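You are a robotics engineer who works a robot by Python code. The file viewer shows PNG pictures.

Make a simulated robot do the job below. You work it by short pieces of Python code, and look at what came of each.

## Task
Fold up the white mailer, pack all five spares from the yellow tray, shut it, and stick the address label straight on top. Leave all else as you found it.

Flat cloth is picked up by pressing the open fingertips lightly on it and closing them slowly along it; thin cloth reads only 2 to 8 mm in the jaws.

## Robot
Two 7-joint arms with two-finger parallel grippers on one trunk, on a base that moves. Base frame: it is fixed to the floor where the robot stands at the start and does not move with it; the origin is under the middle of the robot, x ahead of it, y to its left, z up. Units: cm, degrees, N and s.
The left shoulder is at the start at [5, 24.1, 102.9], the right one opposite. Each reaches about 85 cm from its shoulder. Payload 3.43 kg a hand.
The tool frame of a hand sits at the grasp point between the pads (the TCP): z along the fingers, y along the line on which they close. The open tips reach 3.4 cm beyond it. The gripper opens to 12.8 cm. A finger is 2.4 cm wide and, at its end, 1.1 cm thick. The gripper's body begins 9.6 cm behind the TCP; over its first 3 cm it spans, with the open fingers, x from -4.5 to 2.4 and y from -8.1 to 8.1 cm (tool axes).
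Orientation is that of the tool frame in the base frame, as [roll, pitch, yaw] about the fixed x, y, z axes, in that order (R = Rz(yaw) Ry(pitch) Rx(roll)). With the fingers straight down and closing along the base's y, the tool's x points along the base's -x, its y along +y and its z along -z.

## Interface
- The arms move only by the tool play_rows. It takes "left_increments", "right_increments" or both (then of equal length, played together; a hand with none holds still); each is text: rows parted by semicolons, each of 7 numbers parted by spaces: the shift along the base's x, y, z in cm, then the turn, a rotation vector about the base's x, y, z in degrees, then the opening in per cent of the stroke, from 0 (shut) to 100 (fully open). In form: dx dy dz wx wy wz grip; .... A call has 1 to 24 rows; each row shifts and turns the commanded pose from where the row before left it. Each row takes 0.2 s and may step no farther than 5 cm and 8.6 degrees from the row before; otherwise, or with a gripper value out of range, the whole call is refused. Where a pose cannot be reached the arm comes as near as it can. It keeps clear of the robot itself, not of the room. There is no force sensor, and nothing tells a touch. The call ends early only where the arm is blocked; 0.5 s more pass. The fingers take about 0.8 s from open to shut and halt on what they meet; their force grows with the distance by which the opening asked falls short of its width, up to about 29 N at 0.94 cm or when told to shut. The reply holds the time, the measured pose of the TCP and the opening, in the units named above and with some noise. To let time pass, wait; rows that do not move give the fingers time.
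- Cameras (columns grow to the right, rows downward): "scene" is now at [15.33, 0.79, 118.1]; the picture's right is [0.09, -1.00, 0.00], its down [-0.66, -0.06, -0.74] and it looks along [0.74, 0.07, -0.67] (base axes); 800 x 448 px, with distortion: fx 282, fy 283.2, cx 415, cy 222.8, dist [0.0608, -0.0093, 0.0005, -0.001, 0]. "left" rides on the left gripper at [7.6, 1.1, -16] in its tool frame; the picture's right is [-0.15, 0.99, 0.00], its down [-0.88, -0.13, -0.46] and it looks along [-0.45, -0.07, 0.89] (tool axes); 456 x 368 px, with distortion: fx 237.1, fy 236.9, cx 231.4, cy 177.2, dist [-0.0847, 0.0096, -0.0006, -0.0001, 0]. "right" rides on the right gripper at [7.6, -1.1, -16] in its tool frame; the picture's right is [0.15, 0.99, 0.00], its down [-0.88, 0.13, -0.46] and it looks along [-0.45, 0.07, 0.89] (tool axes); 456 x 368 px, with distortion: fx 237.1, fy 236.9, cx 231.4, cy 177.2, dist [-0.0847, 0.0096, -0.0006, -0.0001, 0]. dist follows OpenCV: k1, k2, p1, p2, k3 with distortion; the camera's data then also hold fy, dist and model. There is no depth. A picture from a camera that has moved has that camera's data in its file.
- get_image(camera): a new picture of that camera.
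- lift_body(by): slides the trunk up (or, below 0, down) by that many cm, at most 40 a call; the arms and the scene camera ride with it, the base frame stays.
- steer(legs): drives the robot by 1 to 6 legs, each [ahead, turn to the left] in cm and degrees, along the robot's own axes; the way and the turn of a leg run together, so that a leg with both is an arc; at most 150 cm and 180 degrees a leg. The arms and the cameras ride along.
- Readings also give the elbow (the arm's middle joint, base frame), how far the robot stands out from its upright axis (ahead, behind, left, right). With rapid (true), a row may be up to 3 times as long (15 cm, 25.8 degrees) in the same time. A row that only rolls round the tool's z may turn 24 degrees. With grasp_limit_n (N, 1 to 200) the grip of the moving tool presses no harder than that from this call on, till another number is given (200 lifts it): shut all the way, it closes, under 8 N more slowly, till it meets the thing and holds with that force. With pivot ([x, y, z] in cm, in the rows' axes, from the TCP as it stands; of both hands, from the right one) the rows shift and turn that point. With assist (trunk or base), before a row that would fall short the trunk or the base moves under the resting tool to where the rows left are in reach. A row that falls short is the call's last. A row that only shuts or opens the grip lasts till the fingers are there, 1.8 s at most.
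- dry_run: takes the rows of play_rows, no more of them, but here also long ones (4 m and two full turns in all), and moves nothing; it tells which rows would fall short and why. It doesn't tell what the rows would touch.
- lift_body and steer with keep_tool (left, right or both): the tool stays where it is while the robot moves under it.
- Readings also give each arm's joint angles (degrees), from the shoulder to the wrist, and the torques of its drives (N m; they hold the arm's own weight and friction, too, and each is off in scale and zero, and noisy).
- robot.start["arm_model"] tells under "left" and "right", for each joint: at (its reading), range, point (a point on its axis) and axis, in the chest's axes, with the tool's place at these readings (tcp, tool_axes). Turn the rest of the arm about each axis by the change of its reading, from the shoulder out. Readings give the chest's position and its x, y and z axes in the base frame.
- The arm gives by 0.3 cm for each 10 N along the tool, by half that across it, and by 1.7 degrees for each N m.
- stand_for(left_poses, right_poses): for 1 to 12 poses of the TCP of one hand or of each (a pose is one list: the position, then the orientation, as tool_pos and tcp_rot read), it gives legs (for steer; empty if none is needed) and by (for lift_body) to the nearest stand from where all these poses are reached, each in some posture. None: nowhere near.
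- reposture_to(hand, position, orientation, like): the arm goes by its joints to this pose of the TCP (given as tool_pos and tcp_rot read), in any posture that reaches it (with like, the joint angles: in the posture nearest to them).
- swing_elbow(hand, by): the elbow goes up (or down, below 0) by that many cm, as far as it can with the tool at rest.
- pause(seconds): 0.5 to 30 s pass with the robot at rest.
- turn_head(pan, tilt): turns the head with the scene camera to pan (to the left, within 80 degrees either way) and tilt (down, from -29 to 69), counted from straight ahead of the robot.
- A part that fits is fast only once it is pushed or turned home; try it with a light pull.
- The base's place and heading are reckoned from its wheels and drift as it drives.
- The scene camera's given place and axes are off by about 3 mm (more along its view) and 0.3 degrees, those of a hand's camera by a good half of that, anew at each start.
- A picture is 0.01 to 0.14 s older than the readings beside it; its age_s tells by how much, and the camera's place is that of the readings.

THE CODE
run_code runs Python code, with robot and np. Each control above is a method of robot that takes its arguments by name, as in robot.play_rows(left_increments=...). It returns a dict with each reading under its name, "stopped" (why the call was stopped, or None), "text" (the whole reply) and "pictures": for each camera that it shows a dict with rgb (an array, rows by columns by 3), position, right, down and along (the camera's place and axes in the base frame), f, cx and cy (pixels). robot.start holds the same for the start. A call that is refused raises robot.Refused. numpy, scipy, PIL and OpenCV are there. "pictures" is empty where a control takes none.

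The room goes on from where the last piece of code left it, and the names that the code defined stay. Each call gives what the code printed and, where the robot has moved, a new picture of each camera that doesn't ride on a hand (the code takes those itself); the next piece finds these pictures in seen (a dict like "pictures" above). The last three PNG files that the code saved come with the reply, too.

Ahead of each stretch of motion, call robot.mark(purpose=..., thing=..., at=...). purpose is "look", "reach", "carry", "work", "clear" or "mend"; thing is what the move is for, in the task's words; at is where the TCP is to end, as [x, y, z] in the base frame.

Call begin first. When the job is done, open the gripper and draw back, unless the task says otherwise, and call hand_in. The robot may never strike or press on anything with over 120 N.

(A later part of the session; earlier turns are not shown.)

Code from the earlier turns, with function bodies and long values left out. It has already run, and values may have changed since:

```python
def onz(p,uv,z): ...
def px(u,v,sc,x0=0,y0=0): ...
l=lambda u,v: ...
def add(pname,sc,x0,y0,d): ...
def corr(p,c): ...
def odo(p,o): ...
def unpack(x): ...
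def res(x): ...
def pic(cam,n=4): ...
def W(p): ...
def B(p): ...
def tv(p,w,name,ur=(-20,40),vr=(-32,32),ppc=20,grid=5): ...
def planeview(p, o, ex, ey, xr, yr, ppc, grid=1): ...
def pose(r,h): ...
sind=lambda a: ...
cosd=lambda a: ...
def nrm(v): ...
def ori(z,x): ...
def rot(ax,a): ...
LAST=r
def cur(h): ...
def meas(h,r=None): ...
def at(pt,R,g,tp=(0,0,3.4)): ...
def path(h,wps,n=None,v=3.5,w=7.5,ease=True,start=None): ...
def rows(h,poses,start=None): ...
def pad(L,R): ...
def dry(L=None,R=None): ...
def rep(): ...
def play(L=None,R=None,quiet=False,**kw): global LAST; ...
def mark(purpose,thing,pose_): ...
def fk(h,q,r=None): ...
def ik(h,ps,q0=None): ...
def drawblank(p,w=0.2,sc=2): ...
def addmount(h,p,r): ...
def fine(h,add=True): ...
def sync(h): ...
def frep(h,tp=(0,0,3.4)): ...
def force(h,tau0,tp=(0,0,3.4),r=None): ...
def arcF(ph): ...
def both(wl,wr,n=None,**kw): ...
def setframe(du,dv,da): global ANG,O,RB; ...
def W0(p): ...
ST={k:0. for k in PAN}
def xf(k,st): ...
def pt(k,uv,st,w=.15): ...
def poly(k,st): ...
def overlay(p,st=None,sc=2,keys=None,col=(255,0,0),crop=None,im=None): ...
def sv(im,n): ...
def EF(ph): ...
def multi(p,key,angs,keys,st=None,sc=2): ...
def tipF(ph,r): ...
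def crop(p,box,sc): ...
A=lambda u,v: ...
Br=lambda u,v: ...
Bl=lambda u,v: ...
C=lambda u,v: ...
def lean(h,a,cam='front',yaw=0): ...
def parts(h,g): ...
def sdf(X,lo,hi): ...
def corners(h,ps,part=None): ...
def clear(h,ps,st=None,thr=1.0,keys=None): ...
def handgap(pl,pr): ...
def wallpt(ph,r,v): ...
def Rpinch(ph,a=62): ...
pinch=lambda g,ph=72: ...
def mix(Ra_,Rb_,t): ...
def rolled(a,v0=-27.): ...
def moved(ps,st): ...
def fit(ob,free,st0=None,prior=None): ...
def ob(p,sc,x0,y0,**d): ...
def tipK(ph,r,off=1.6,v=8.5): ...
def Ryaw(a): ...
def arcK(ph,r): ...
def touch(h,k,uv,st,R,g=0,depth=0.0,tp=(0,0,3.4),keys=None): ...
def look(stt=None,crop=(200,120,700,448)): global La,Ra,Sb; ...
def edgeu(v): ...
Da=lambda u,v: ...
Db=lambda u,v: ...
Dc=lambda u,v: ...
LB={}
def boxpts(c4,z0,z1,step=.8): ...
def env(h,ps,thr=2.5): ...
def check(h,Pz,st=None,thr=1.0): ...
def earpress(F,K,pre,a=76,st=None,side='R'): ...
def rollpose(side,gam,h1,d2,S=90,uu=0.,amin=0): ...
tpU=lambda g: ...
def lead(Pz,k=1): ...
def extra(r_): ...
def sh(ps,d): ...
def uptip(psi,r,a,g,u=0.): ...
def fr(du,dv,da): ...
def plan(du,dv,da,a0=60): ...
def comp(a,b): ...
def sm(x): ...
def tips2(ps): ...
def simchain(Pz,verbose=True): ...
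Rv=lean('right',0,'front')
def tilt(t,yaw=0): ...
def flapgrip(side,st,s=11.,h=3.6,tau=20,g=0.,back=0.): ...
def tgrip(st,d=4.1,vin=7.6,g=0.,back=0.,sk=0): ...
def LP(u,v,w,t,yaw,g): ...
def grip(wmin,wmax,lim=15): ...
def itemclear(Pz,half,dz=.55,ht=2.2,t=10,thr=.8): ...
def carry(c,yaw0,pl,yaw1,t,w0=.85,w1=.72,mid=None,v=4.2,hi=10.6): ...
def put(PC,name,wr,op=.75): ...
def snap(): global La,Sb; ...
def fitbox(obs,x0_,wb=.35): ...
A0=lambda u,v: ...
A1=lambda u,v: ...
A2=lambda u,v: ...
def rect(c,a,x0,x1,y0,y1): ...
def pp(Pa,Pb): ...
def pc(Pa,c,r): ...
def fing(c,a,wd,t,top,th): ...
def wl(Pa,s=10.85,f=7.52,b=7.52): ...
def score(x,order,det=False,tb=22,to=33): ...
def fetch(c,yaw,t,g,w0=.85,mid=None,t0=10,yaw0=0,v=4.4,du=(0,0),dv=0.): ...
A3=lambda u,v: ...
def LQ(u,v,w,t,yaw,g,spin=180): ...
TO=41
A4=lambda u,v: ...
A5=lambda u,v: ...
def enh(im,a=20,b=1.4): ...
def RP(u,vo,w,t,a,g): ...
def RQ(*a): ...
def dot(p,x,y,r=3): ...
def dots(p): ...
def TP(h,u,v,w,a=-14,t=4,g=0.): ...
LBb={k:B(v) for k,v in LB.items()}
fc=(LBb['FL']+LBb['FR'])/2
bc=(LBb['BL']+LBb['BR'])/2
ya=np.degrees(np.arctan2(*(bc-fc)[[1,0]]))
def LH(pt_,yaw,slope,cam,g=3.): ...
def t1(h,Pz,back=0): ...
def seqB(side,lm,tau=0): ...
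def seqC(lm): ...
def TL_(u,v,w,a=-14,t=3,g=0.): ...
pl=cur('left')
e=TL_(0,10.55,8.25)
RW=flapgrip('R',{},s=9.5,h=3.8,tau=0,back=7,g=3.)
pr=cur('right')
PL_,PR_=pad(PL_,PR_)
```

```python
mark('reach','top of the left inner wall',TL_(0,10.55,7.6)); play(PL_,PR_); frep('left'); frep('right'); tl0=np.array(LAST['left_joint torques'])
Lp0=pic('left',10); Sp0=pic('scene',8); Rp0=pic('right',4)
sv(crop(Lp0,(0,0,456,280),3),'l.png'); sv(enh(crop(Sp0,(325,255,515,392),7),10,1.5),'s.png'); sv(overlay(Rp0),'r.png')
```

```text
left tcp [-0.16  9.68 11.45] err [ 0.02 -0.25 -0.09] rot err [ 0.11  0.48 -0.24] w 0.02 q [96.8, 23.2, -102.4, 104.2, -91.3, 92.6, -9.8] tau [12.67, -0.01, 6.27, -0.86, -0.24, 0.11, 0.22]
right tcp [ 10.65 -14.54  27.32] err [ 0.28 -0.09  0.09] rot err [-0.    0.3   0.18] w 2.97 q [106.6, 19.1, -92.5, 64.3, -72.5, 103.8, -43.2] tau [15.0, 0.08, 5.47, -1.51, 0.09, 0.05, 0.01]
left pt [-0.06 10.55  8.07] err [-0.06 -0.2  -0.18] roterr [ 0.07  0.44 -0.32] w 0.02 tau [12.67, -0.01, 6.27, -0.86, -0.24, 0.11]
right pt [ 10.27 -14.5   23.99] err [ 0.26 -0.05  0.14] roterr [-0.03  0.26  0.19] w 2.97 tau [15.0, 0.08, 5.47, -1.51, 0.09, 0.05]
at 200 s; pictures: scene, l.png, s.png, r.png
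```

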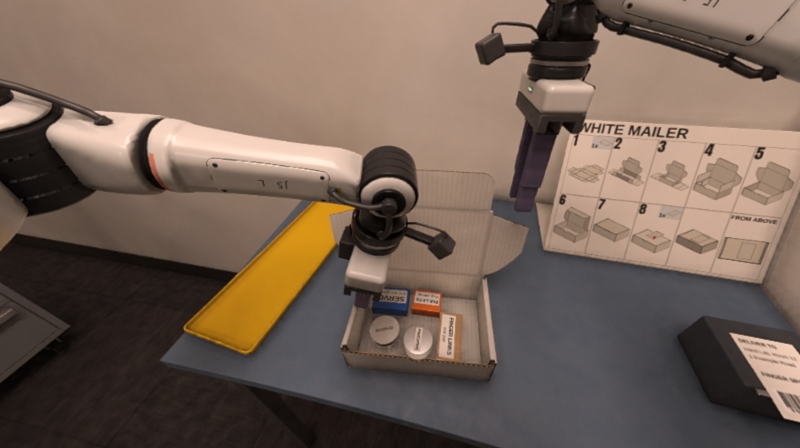

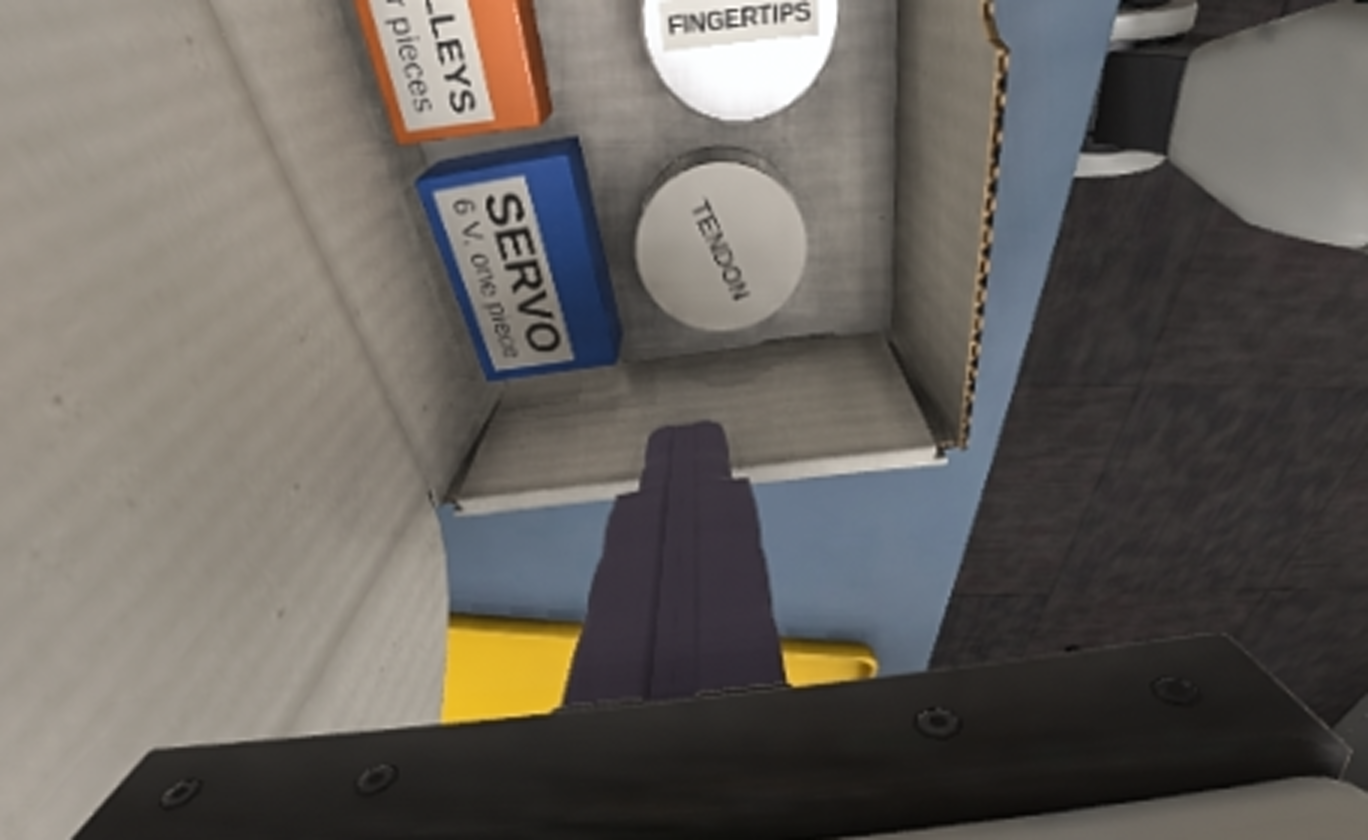

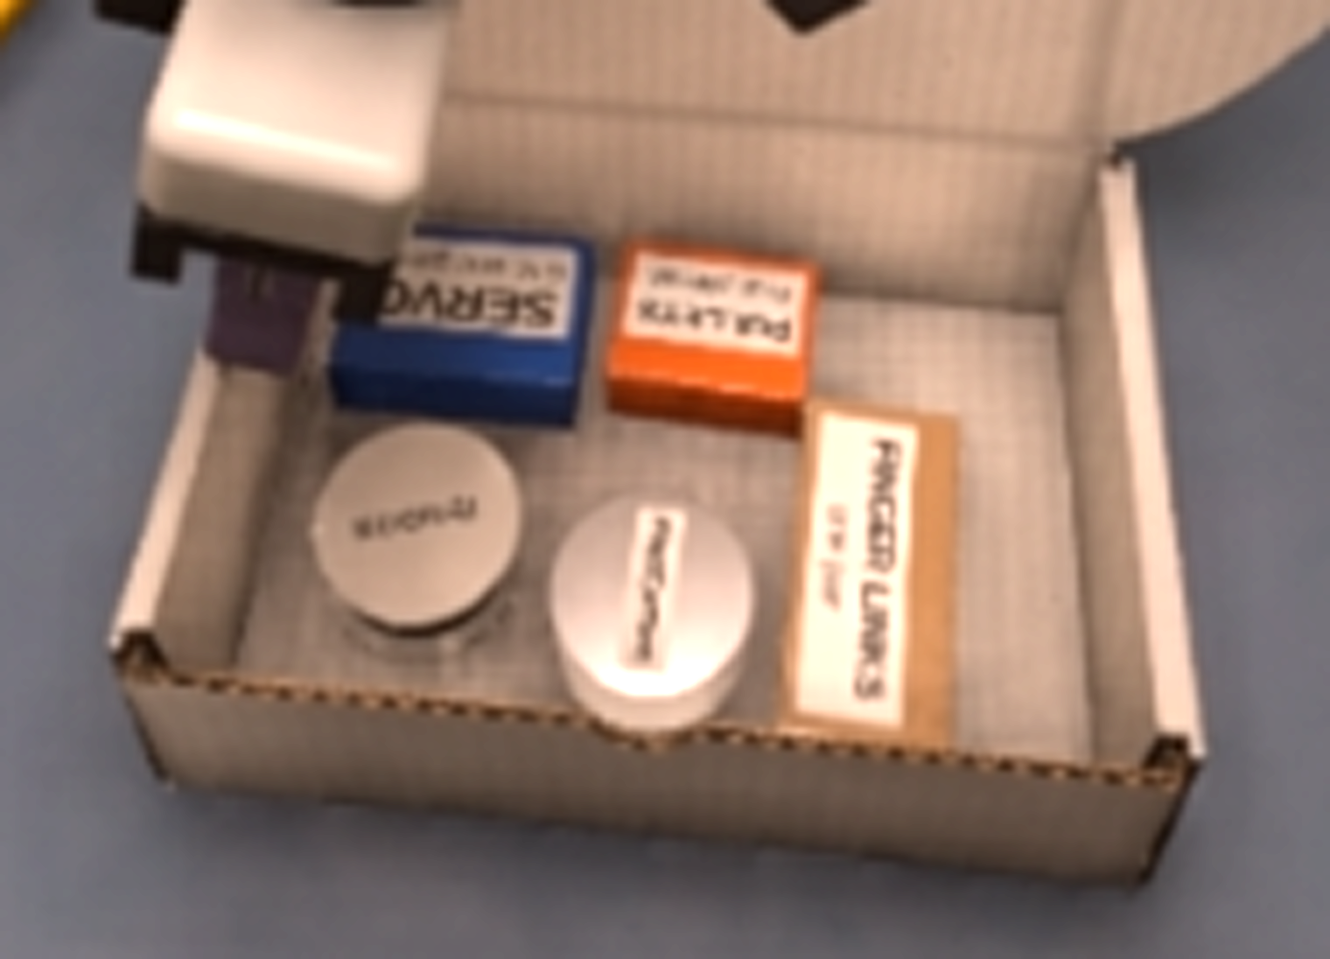

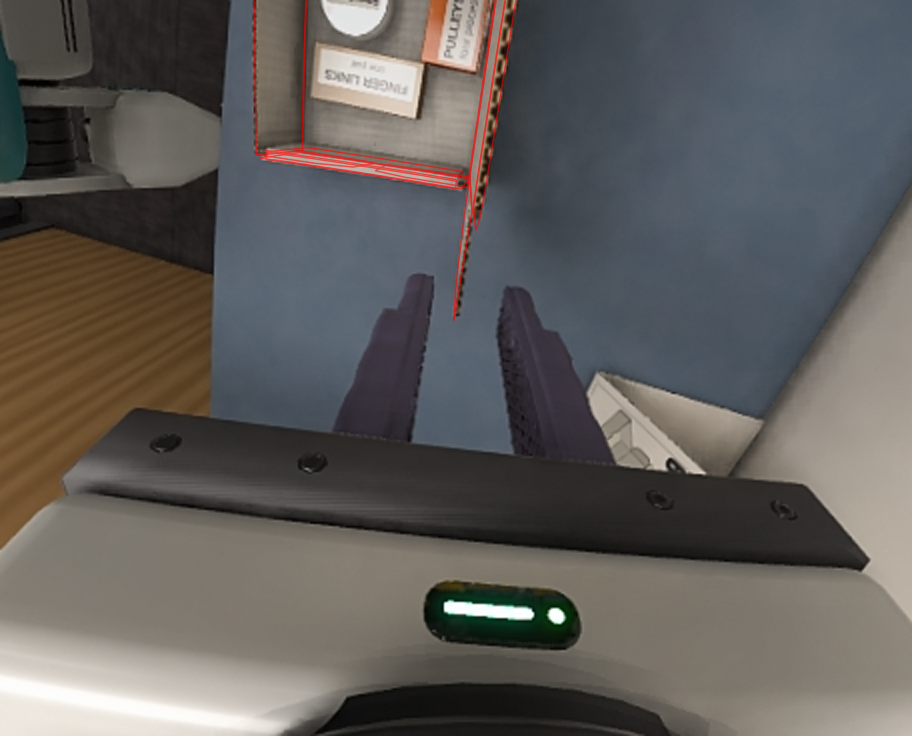

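```python
for q in[(600,486),(850,455),(600,498),(850,469)]: print(B(onz(Lp0,px(*q,3),85.75)).round(2))
vi=np.mean([B(onz(Lp0,px(*q,3),85.75))[1] for q in[(600,486),(850,455)]]); print(vi)
assert 10.6<vi<11.5
vt=vi-.3
PL_=[TL_(0,vt,w_) for w_ in(7.7,7.1,6.5,6.05,6.05,6.05)]
mark('work','top of the left inner wall',TL_(0,vt,7.4)); r=play(PL_,quiet=True); frep('left'); print(force('left',tl0))
Lp1=pic('left',10); Sp1=pic('scene',8)
play([TL_(0,vt,7.2),TL_(0,vt,8.6)],quiet=True); frep('left')
Lp2=pic('left',12); Sp2=pic('scene',8)
sv(enh(np.vstack([crop(p_,(140,95,330,175),6) for p_ in(Lp0,Lp1,Lp2)]),30,1.7),'l.png'); sv(enh(np.hstack([crop(p_,(335,295,375,385),11) for p_ in(Sp0,Sp1,Sp2)]),10,1.6),'s.png')
```

```text
[ 2.67 11.1   7.75]
[-4.86 10.97  7.75]
[ 2.78 11.56  7.75]
[-4.85 11.48  7.75]
11.037994865799309
left pt [-0.09 10.76  7.54] err [-0.09 -0.18  1.49] roterr [ 1.26  0.09 -0.21] w 0.02 tau [1.82, -2.09, -0.4, -1.05, -0.25, -2.8]
[-3.15  3.3  31.24]
left pt [-0.02 10.73  8.48] err [-0.02 -0.2  -0.12] roterr [ 0.14  0.42 -0.21] w 0.02 tau [12.67, -0.15, 6.22, -0.75, -0.32, 0.09]
at 203 s; pictures: scene, l.png, s.png
```

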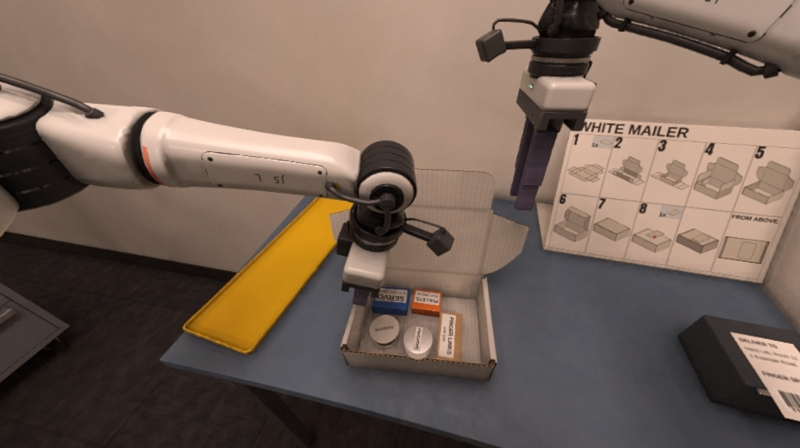

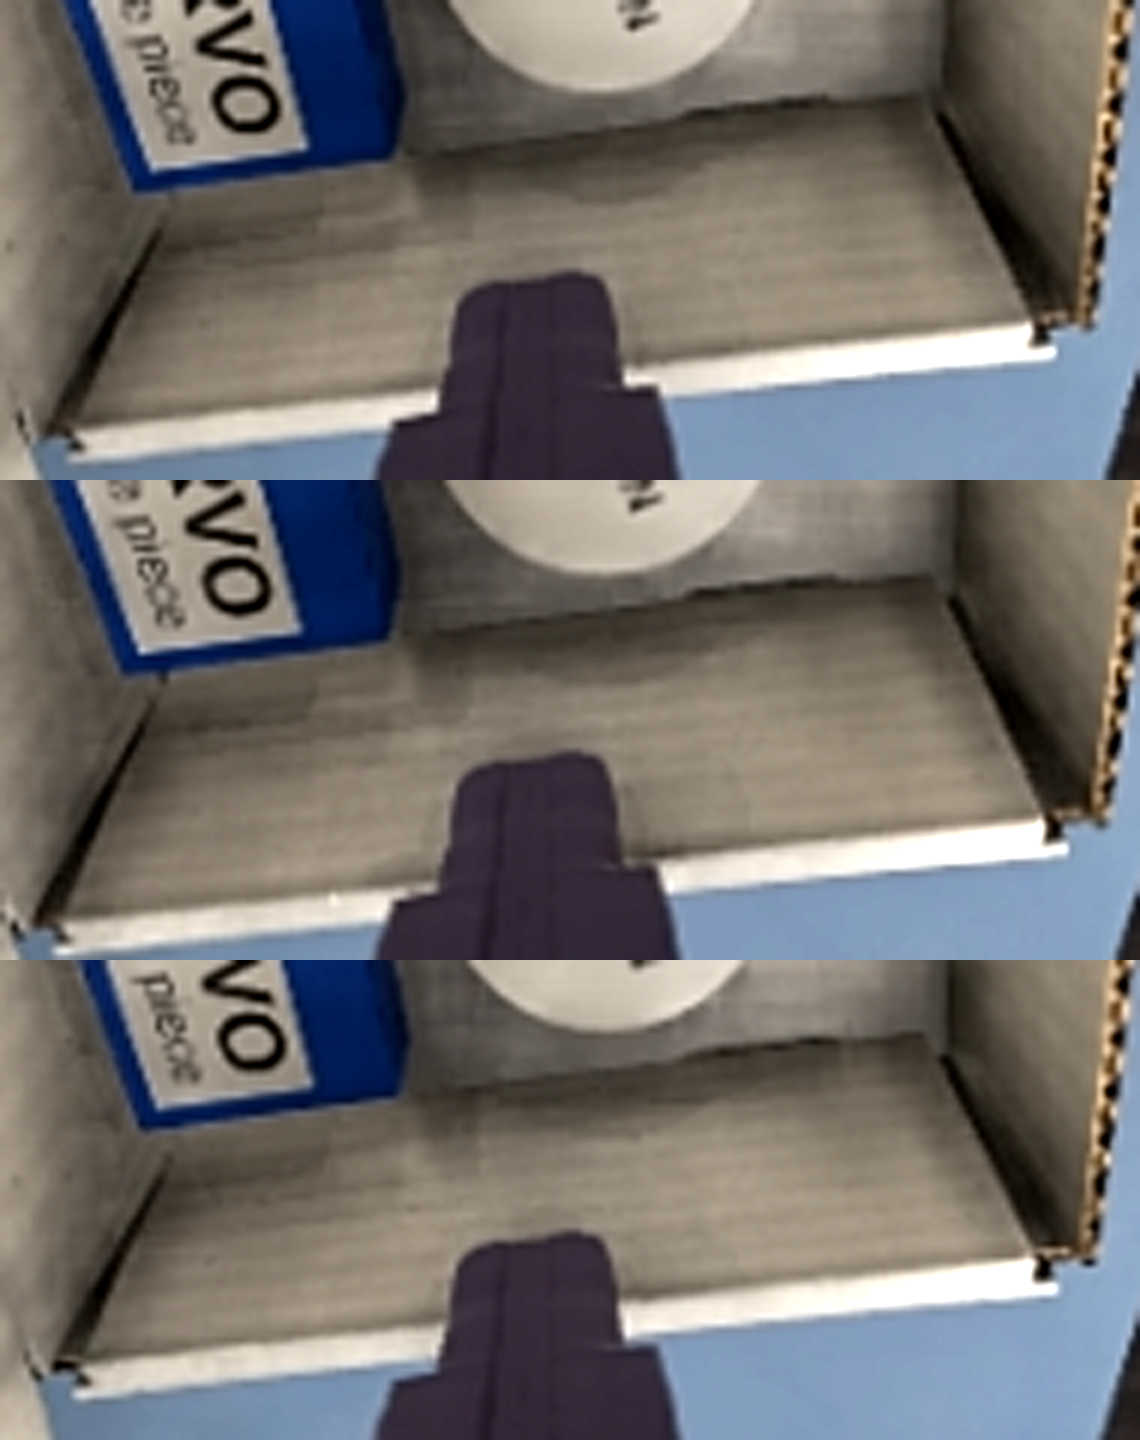

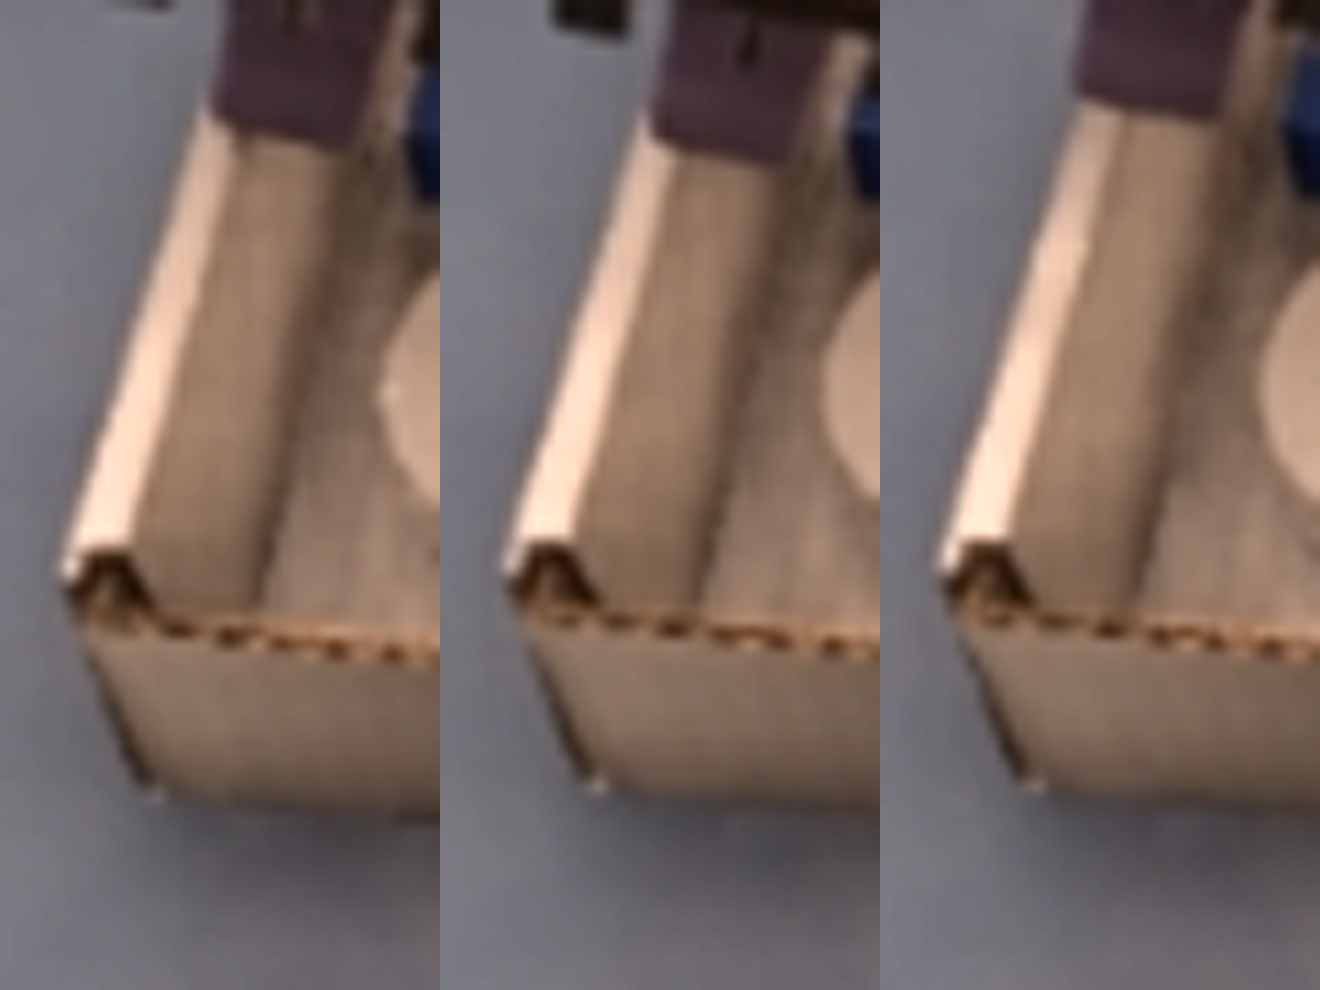

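```python
vt=vi-.55
PL_=[TL_(0,vt,8.2,-19),TL_(0,vt,7.6,-23)]+[TL_(0,vt,w_,-23) for w_ in(7.,6.9)]
o=dry(PL_+[TL_(0,vt,5.8,-23)]); print(handgap(PL_[-1],cur('right')))
mark('work','top of the left inner wall',TL_(0,vt,7.2,-23)); play(PL_,quiet=True); frep('left'); print(force('left',tl0))
Lp3=pic('left',8)
play([TL_(0,vt,w_,-23) for w_ in(6.3,5.8,5.8)],quiet=True); frep('left'); print(force('left',tl0))
Lp4=pic('left',10); Sp4=pic('scene',8)
sv(enh(np.vstack([crop(p_,(140,95,330,175),6) for p_ in(Lp2,Lp3,Lp4)]),30,1.7),'l.png'); sv(enh(np.hstack([crop(p_,(335,295,375,385),11) for p_ in(Sp0,Sp2,Sp4)]),10,1.6),'s.png')
```

```text
every row is in reach
8.1
left pt [-0.07 10.44  7.35] err [-0.07 -0.25  0.45] roterr [ 0.6   0.39 -0.04] w 0.02 tau [9.49, -0.34, 3.65, -1.24, -0.09, -0.4]
[-0.24 -1.39  8.89]
left pt [-0.21 10.68  7.33] err [-0.21 -0.    1.53] roterr [2.13 0.16 0.1 ] w 0.02 tau [0.09, -1.84, 0.03, -0.97, -0.08, -4.52]
[-3.25  2.79 35.69]
at 204 s; pictures: scene, l.png, s.png
```

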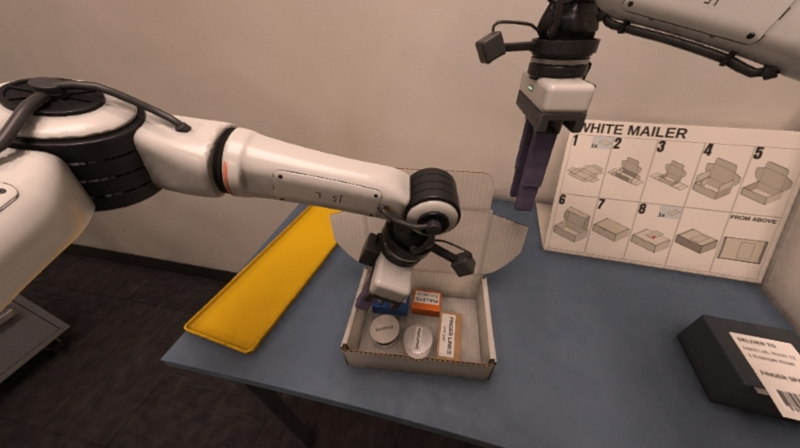

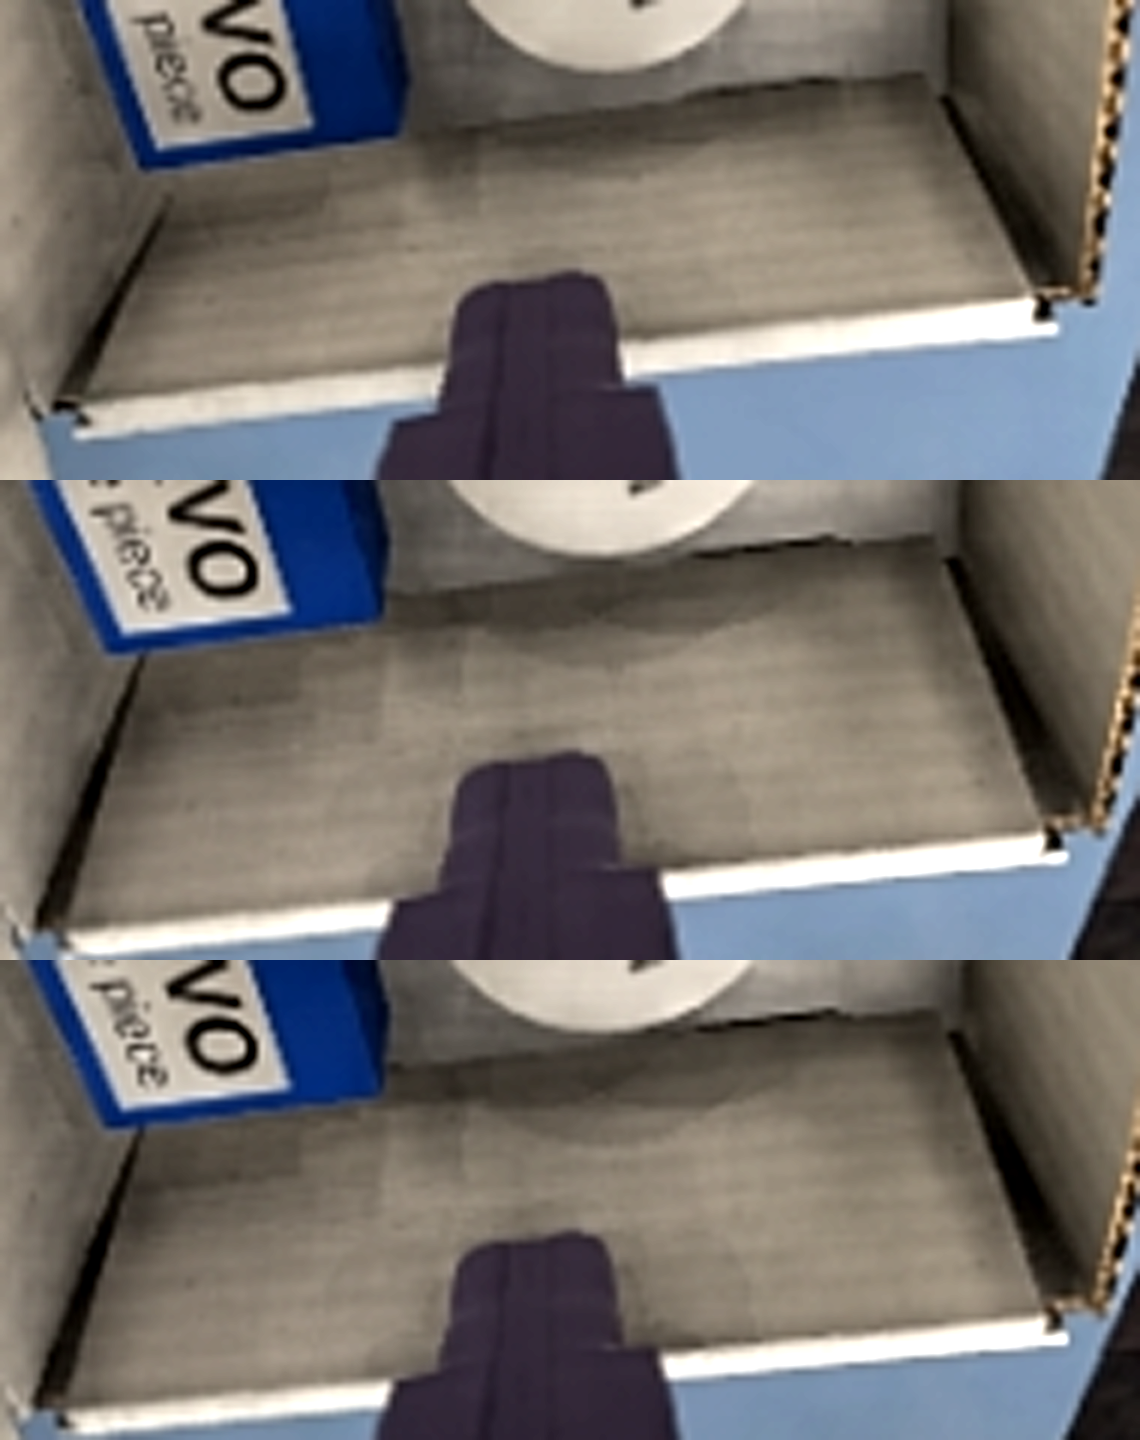

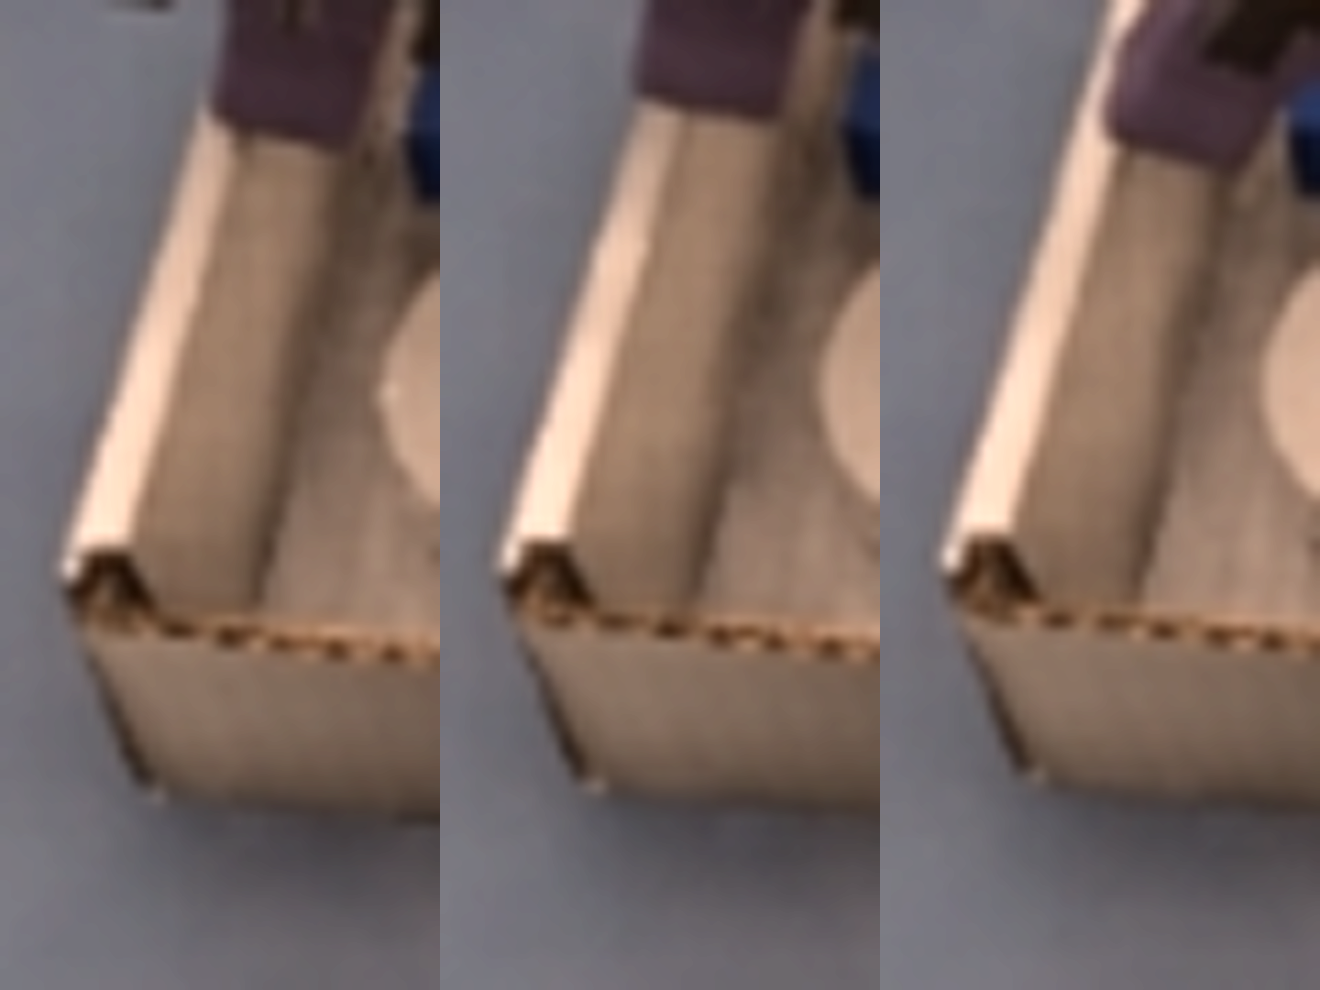

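```python
LW=sh(flapgrip('L',{},s=9.5,h=3.8,tau=0,back=7,g=3.),(.05,.3,.1))
pl=cur('left')
PL_=path('left',[TL_(0,vt,7.6,-23),TL_(0,vt+.8,10.5,-18),(np.array([1.5,13.5,21.]),mix(pl[1],LW[1],.6),1.5),(np.array([5.,14.8,27.3]),mix(pl[1],LW[1],.9),3.),LW],v=3.6)
vr=-11.25
pr=cur('right'); e=at((.2,vr,9.5),Rv,3.)
PR_=path('right',[(np.array([4.5,-15.,26.]),mix(pr[1],Rv,.3),3.),(np.array([.5,-13,19.]),mix(pr[1],Rv,.75),3.),e,at((0,vr,5),Rv,3.),at((0,vr,1.3),Rv,3.)],v=4,w=8.2)
PL_,PR_=pad(PL_,PR_)
print(len(PL_),[handgap(a,b) for a,b in zip(PL_,PR_)]); check('left',PL_[2:],None,1.5); check('right',PR_,None,1.5); o=dry(PL_,PR_)
if 'short' not in o['text']:
    mark('mend','right inner wall of the mailer',PR_[-1]); play(PL_,PR_); frep('left'); frep('right')
    Sr0=pic('scene',10); Rr0=pic('right',8); Lr0=pic('left',4)
    sv(enh(crop(Sr0,(325,255,515,392),7),10,1.5),'s.png'); sv(crop(Rr0,(150,20,456,260),4),'r.png'); sv(overlay(Lr0),'l.png')
```

```text
15 [8.2, 5.1, 6.1, 6.9, 7.1, 10.0, 11.5, 12.8, 14.7, 15.0, 14.0, 13.4, 14.1, 15.6, 16.7]
right 12 {'f-:eFR': 1.26, 'f-:eKR': 1.19, 'f-:SR': 0.93, 'f+:PR': 1.25, 'f-:PR': 0.95, 'f+:IR': 1.28}
right 13 {'f-:eFR': 1.08, 'f-:eKR': 1.08, 'f-:SR': 0.93, 'f+:PR': 1.25, 'f-:PR': 0.95, 'f+:IR': 1.28}
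right 14 {'f+:base': 1.15, 'f-:eFR': 1.08, 'f-:eKR': 1.08, 'f-:SR': 0.93, 'f+:PR': 1.25, 'f-:PR': 0.95, 'f+:IR': 1.28, 'tiplow': 1.3}
every row is in reach
left tcp [10.45 14.63 27.08] err [ 0.03 -0.12 -0.25] rot err [ 0.3   0.2  -0.42] w 3.03 q [105.7, 25.1, -91.3, 68.2, -74.5, 104.8, -45.8] tau [14.81, -0.96, 5.83, -1.64, -0.03, 0.03, 0.2]
right tcp [  0.35 -11.21   4.62] err [ 0.35  0.04 -0.08] rot err [-0.1  -0.    0.08] w 2.97 q [84.3, 28.4, -99.3, 101.8, -97.5, 79.5, -105.3] tau [12.68, 0.31, 6.25, 0.69, -0.04, -0.01, 0.04]
left pt [ 9.9  14.64 23.61] err [-0.16 -0.11 -0.34] roterr [ 0.25  0.17 -0.51] w 3.03 tau [14.81, -0.96, 5.83, -1.64, -0.03, 0.03]
right pt [  0.35 -11.37   1.17] err [ 0.35 -0.12 -0.13] roterr [-0.08  0.02 -0.02] w 2.97 tau [12.68, 0.31, 6.25, 0.69, -0.04, -0.01]
at 208 s; pictures: scene, s.png, r.png, l.png
```

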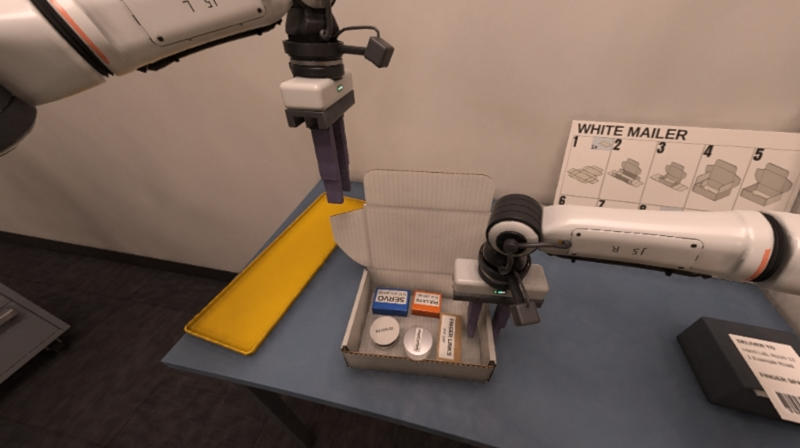

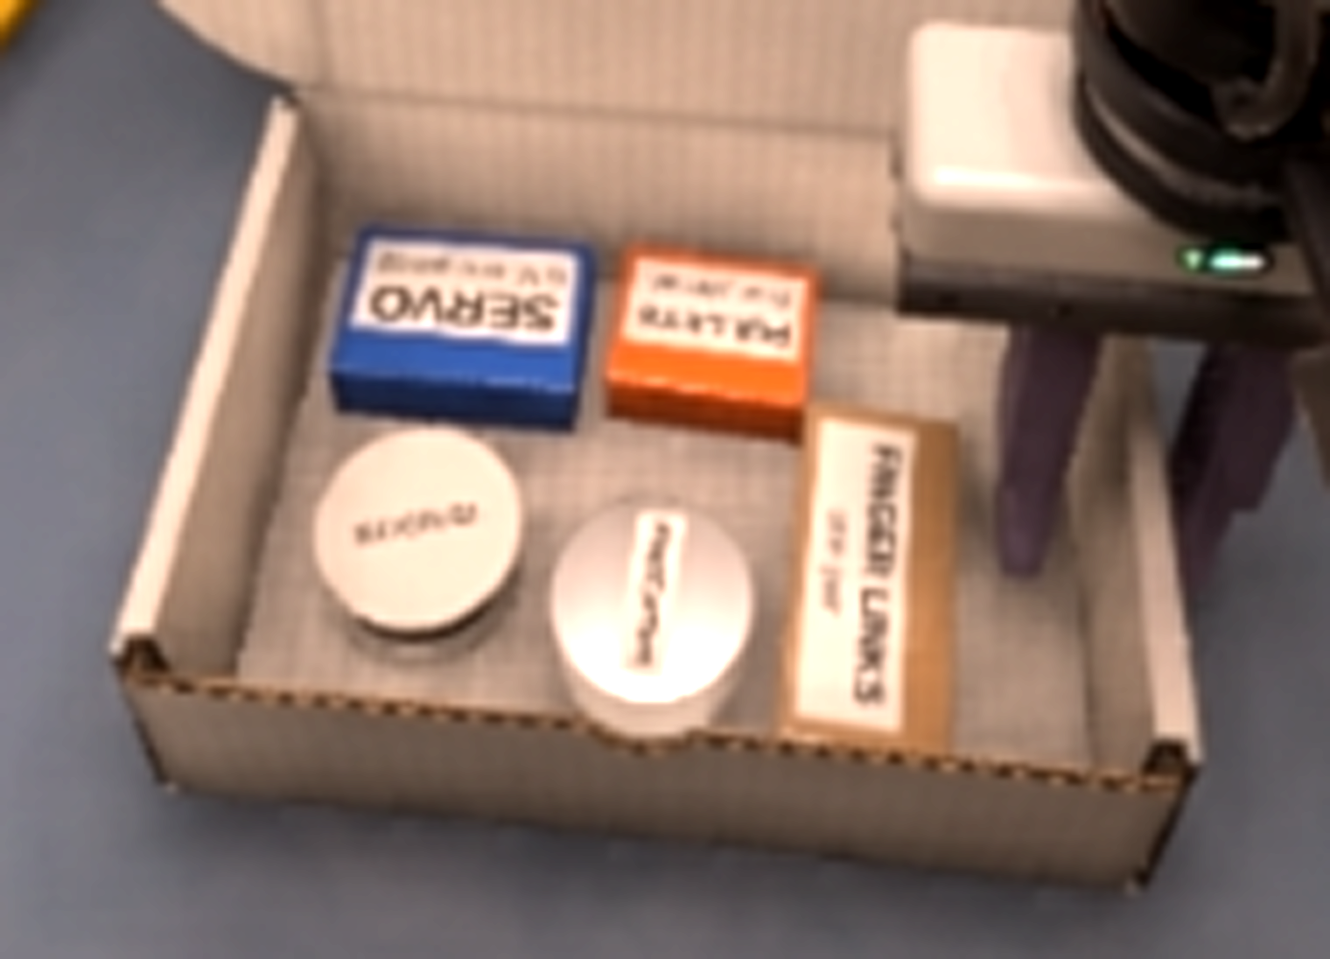

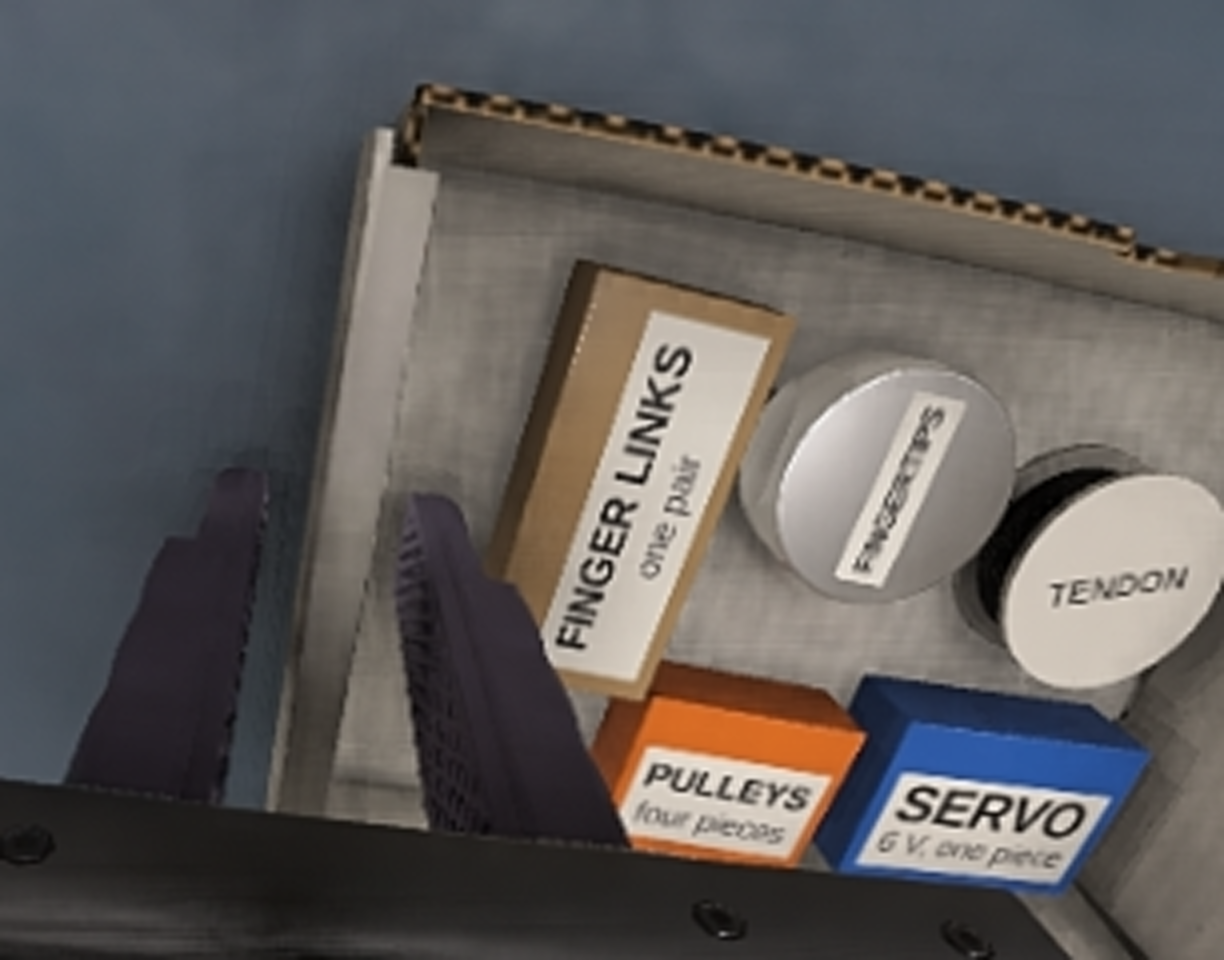

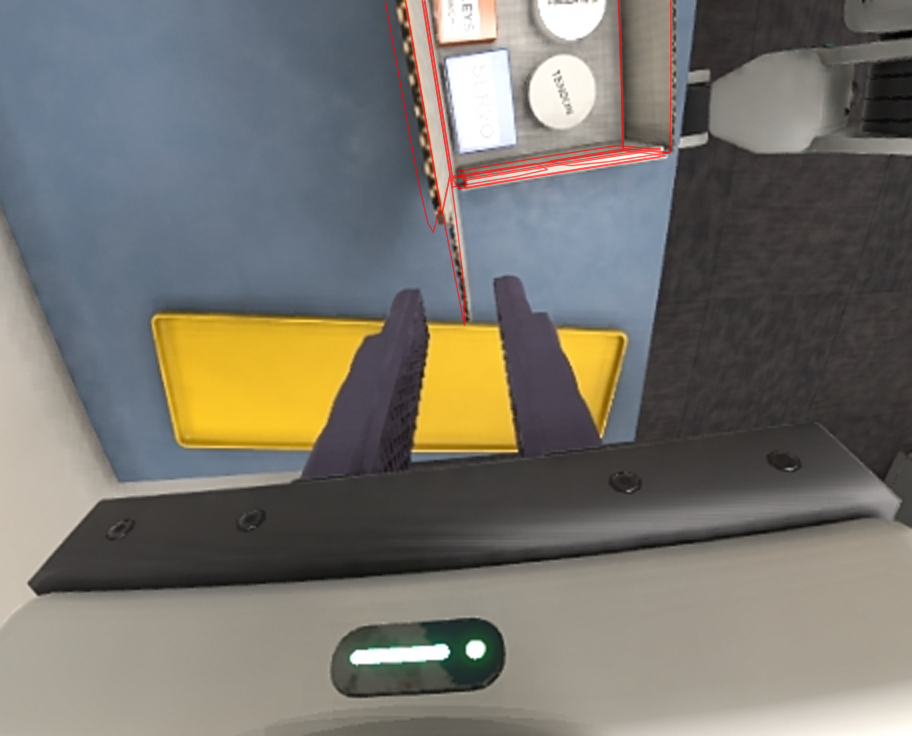

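```python
mark('work','right inner wall of the mailer',at((0,vr,.7),Rv,0))
play(None,[at((0,vr,1.4),Rv,0.)]*3,quiet=True,grasp_limit_n=200); frep('right'); tr0=np.array(LAST['right_joint torques'])
Sr1=pic('scene',10); Rr1=pic('right',6)
play(None,[at((0,vr,w_),Rv,0.) for w_ in(.8,.2,-.25,-.25)],quiet=True,grasp_limit_n=12); frep('right'); print(force('right',tr0))
Sr2=pic('scene',10); Rr2=pic('right',6)
mark('clear','right inner wall of the mailer',at((0,vr,1.),Rv,0))
play(None,[at((0,vr,w_),Rv,2.8) for w_ in(.1,.7,1.)],quiet=True,grasp_limit_n=200); frep('right')
Sr3=pic('scene',12); Rr3=pic('right',6)
sv(enh(np.hstack([crop(p_,(468,325,502,385),11) for p_ in(Sr0,Sr1,Sr2,Sr3)]),10,1.6),'s.png')
sv(enh(np.hstack([crop(p_,(225,35,275,160),7) for p_ in(Rr0,Rr1,Rr2,Rr3)]),20,1.6),'r.png')
```

```text
right pt [  0.35 -11.22   1.55] err [0.35 0.03 0.15] roterr [-0.1   0.03 -0.05] w 0.85 tau [13.55, -0.41, 6.89, -0.12, 0.11, 0.1]
right pt [  0.5  -11.25   0.75] err [0.5 0.  1. ] roterr [ 0.08 -0.47 -0.06] w 0.92 tau [6.15, -0.61, 1.45, -0.08, 0.14, -0.35]
[ 0.05 -1.7  19.26]
right pt [  0.28 -11.43   1.16] err [ 0.28 -0.18  0.16] roterr [-0.06 -0.05 -0.14] w 2.85 tau [12.54, 0.19, 6.24, 0.05, 0.06, 0.08]
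at 212 s; pictures: scene, s.png, r.png
```

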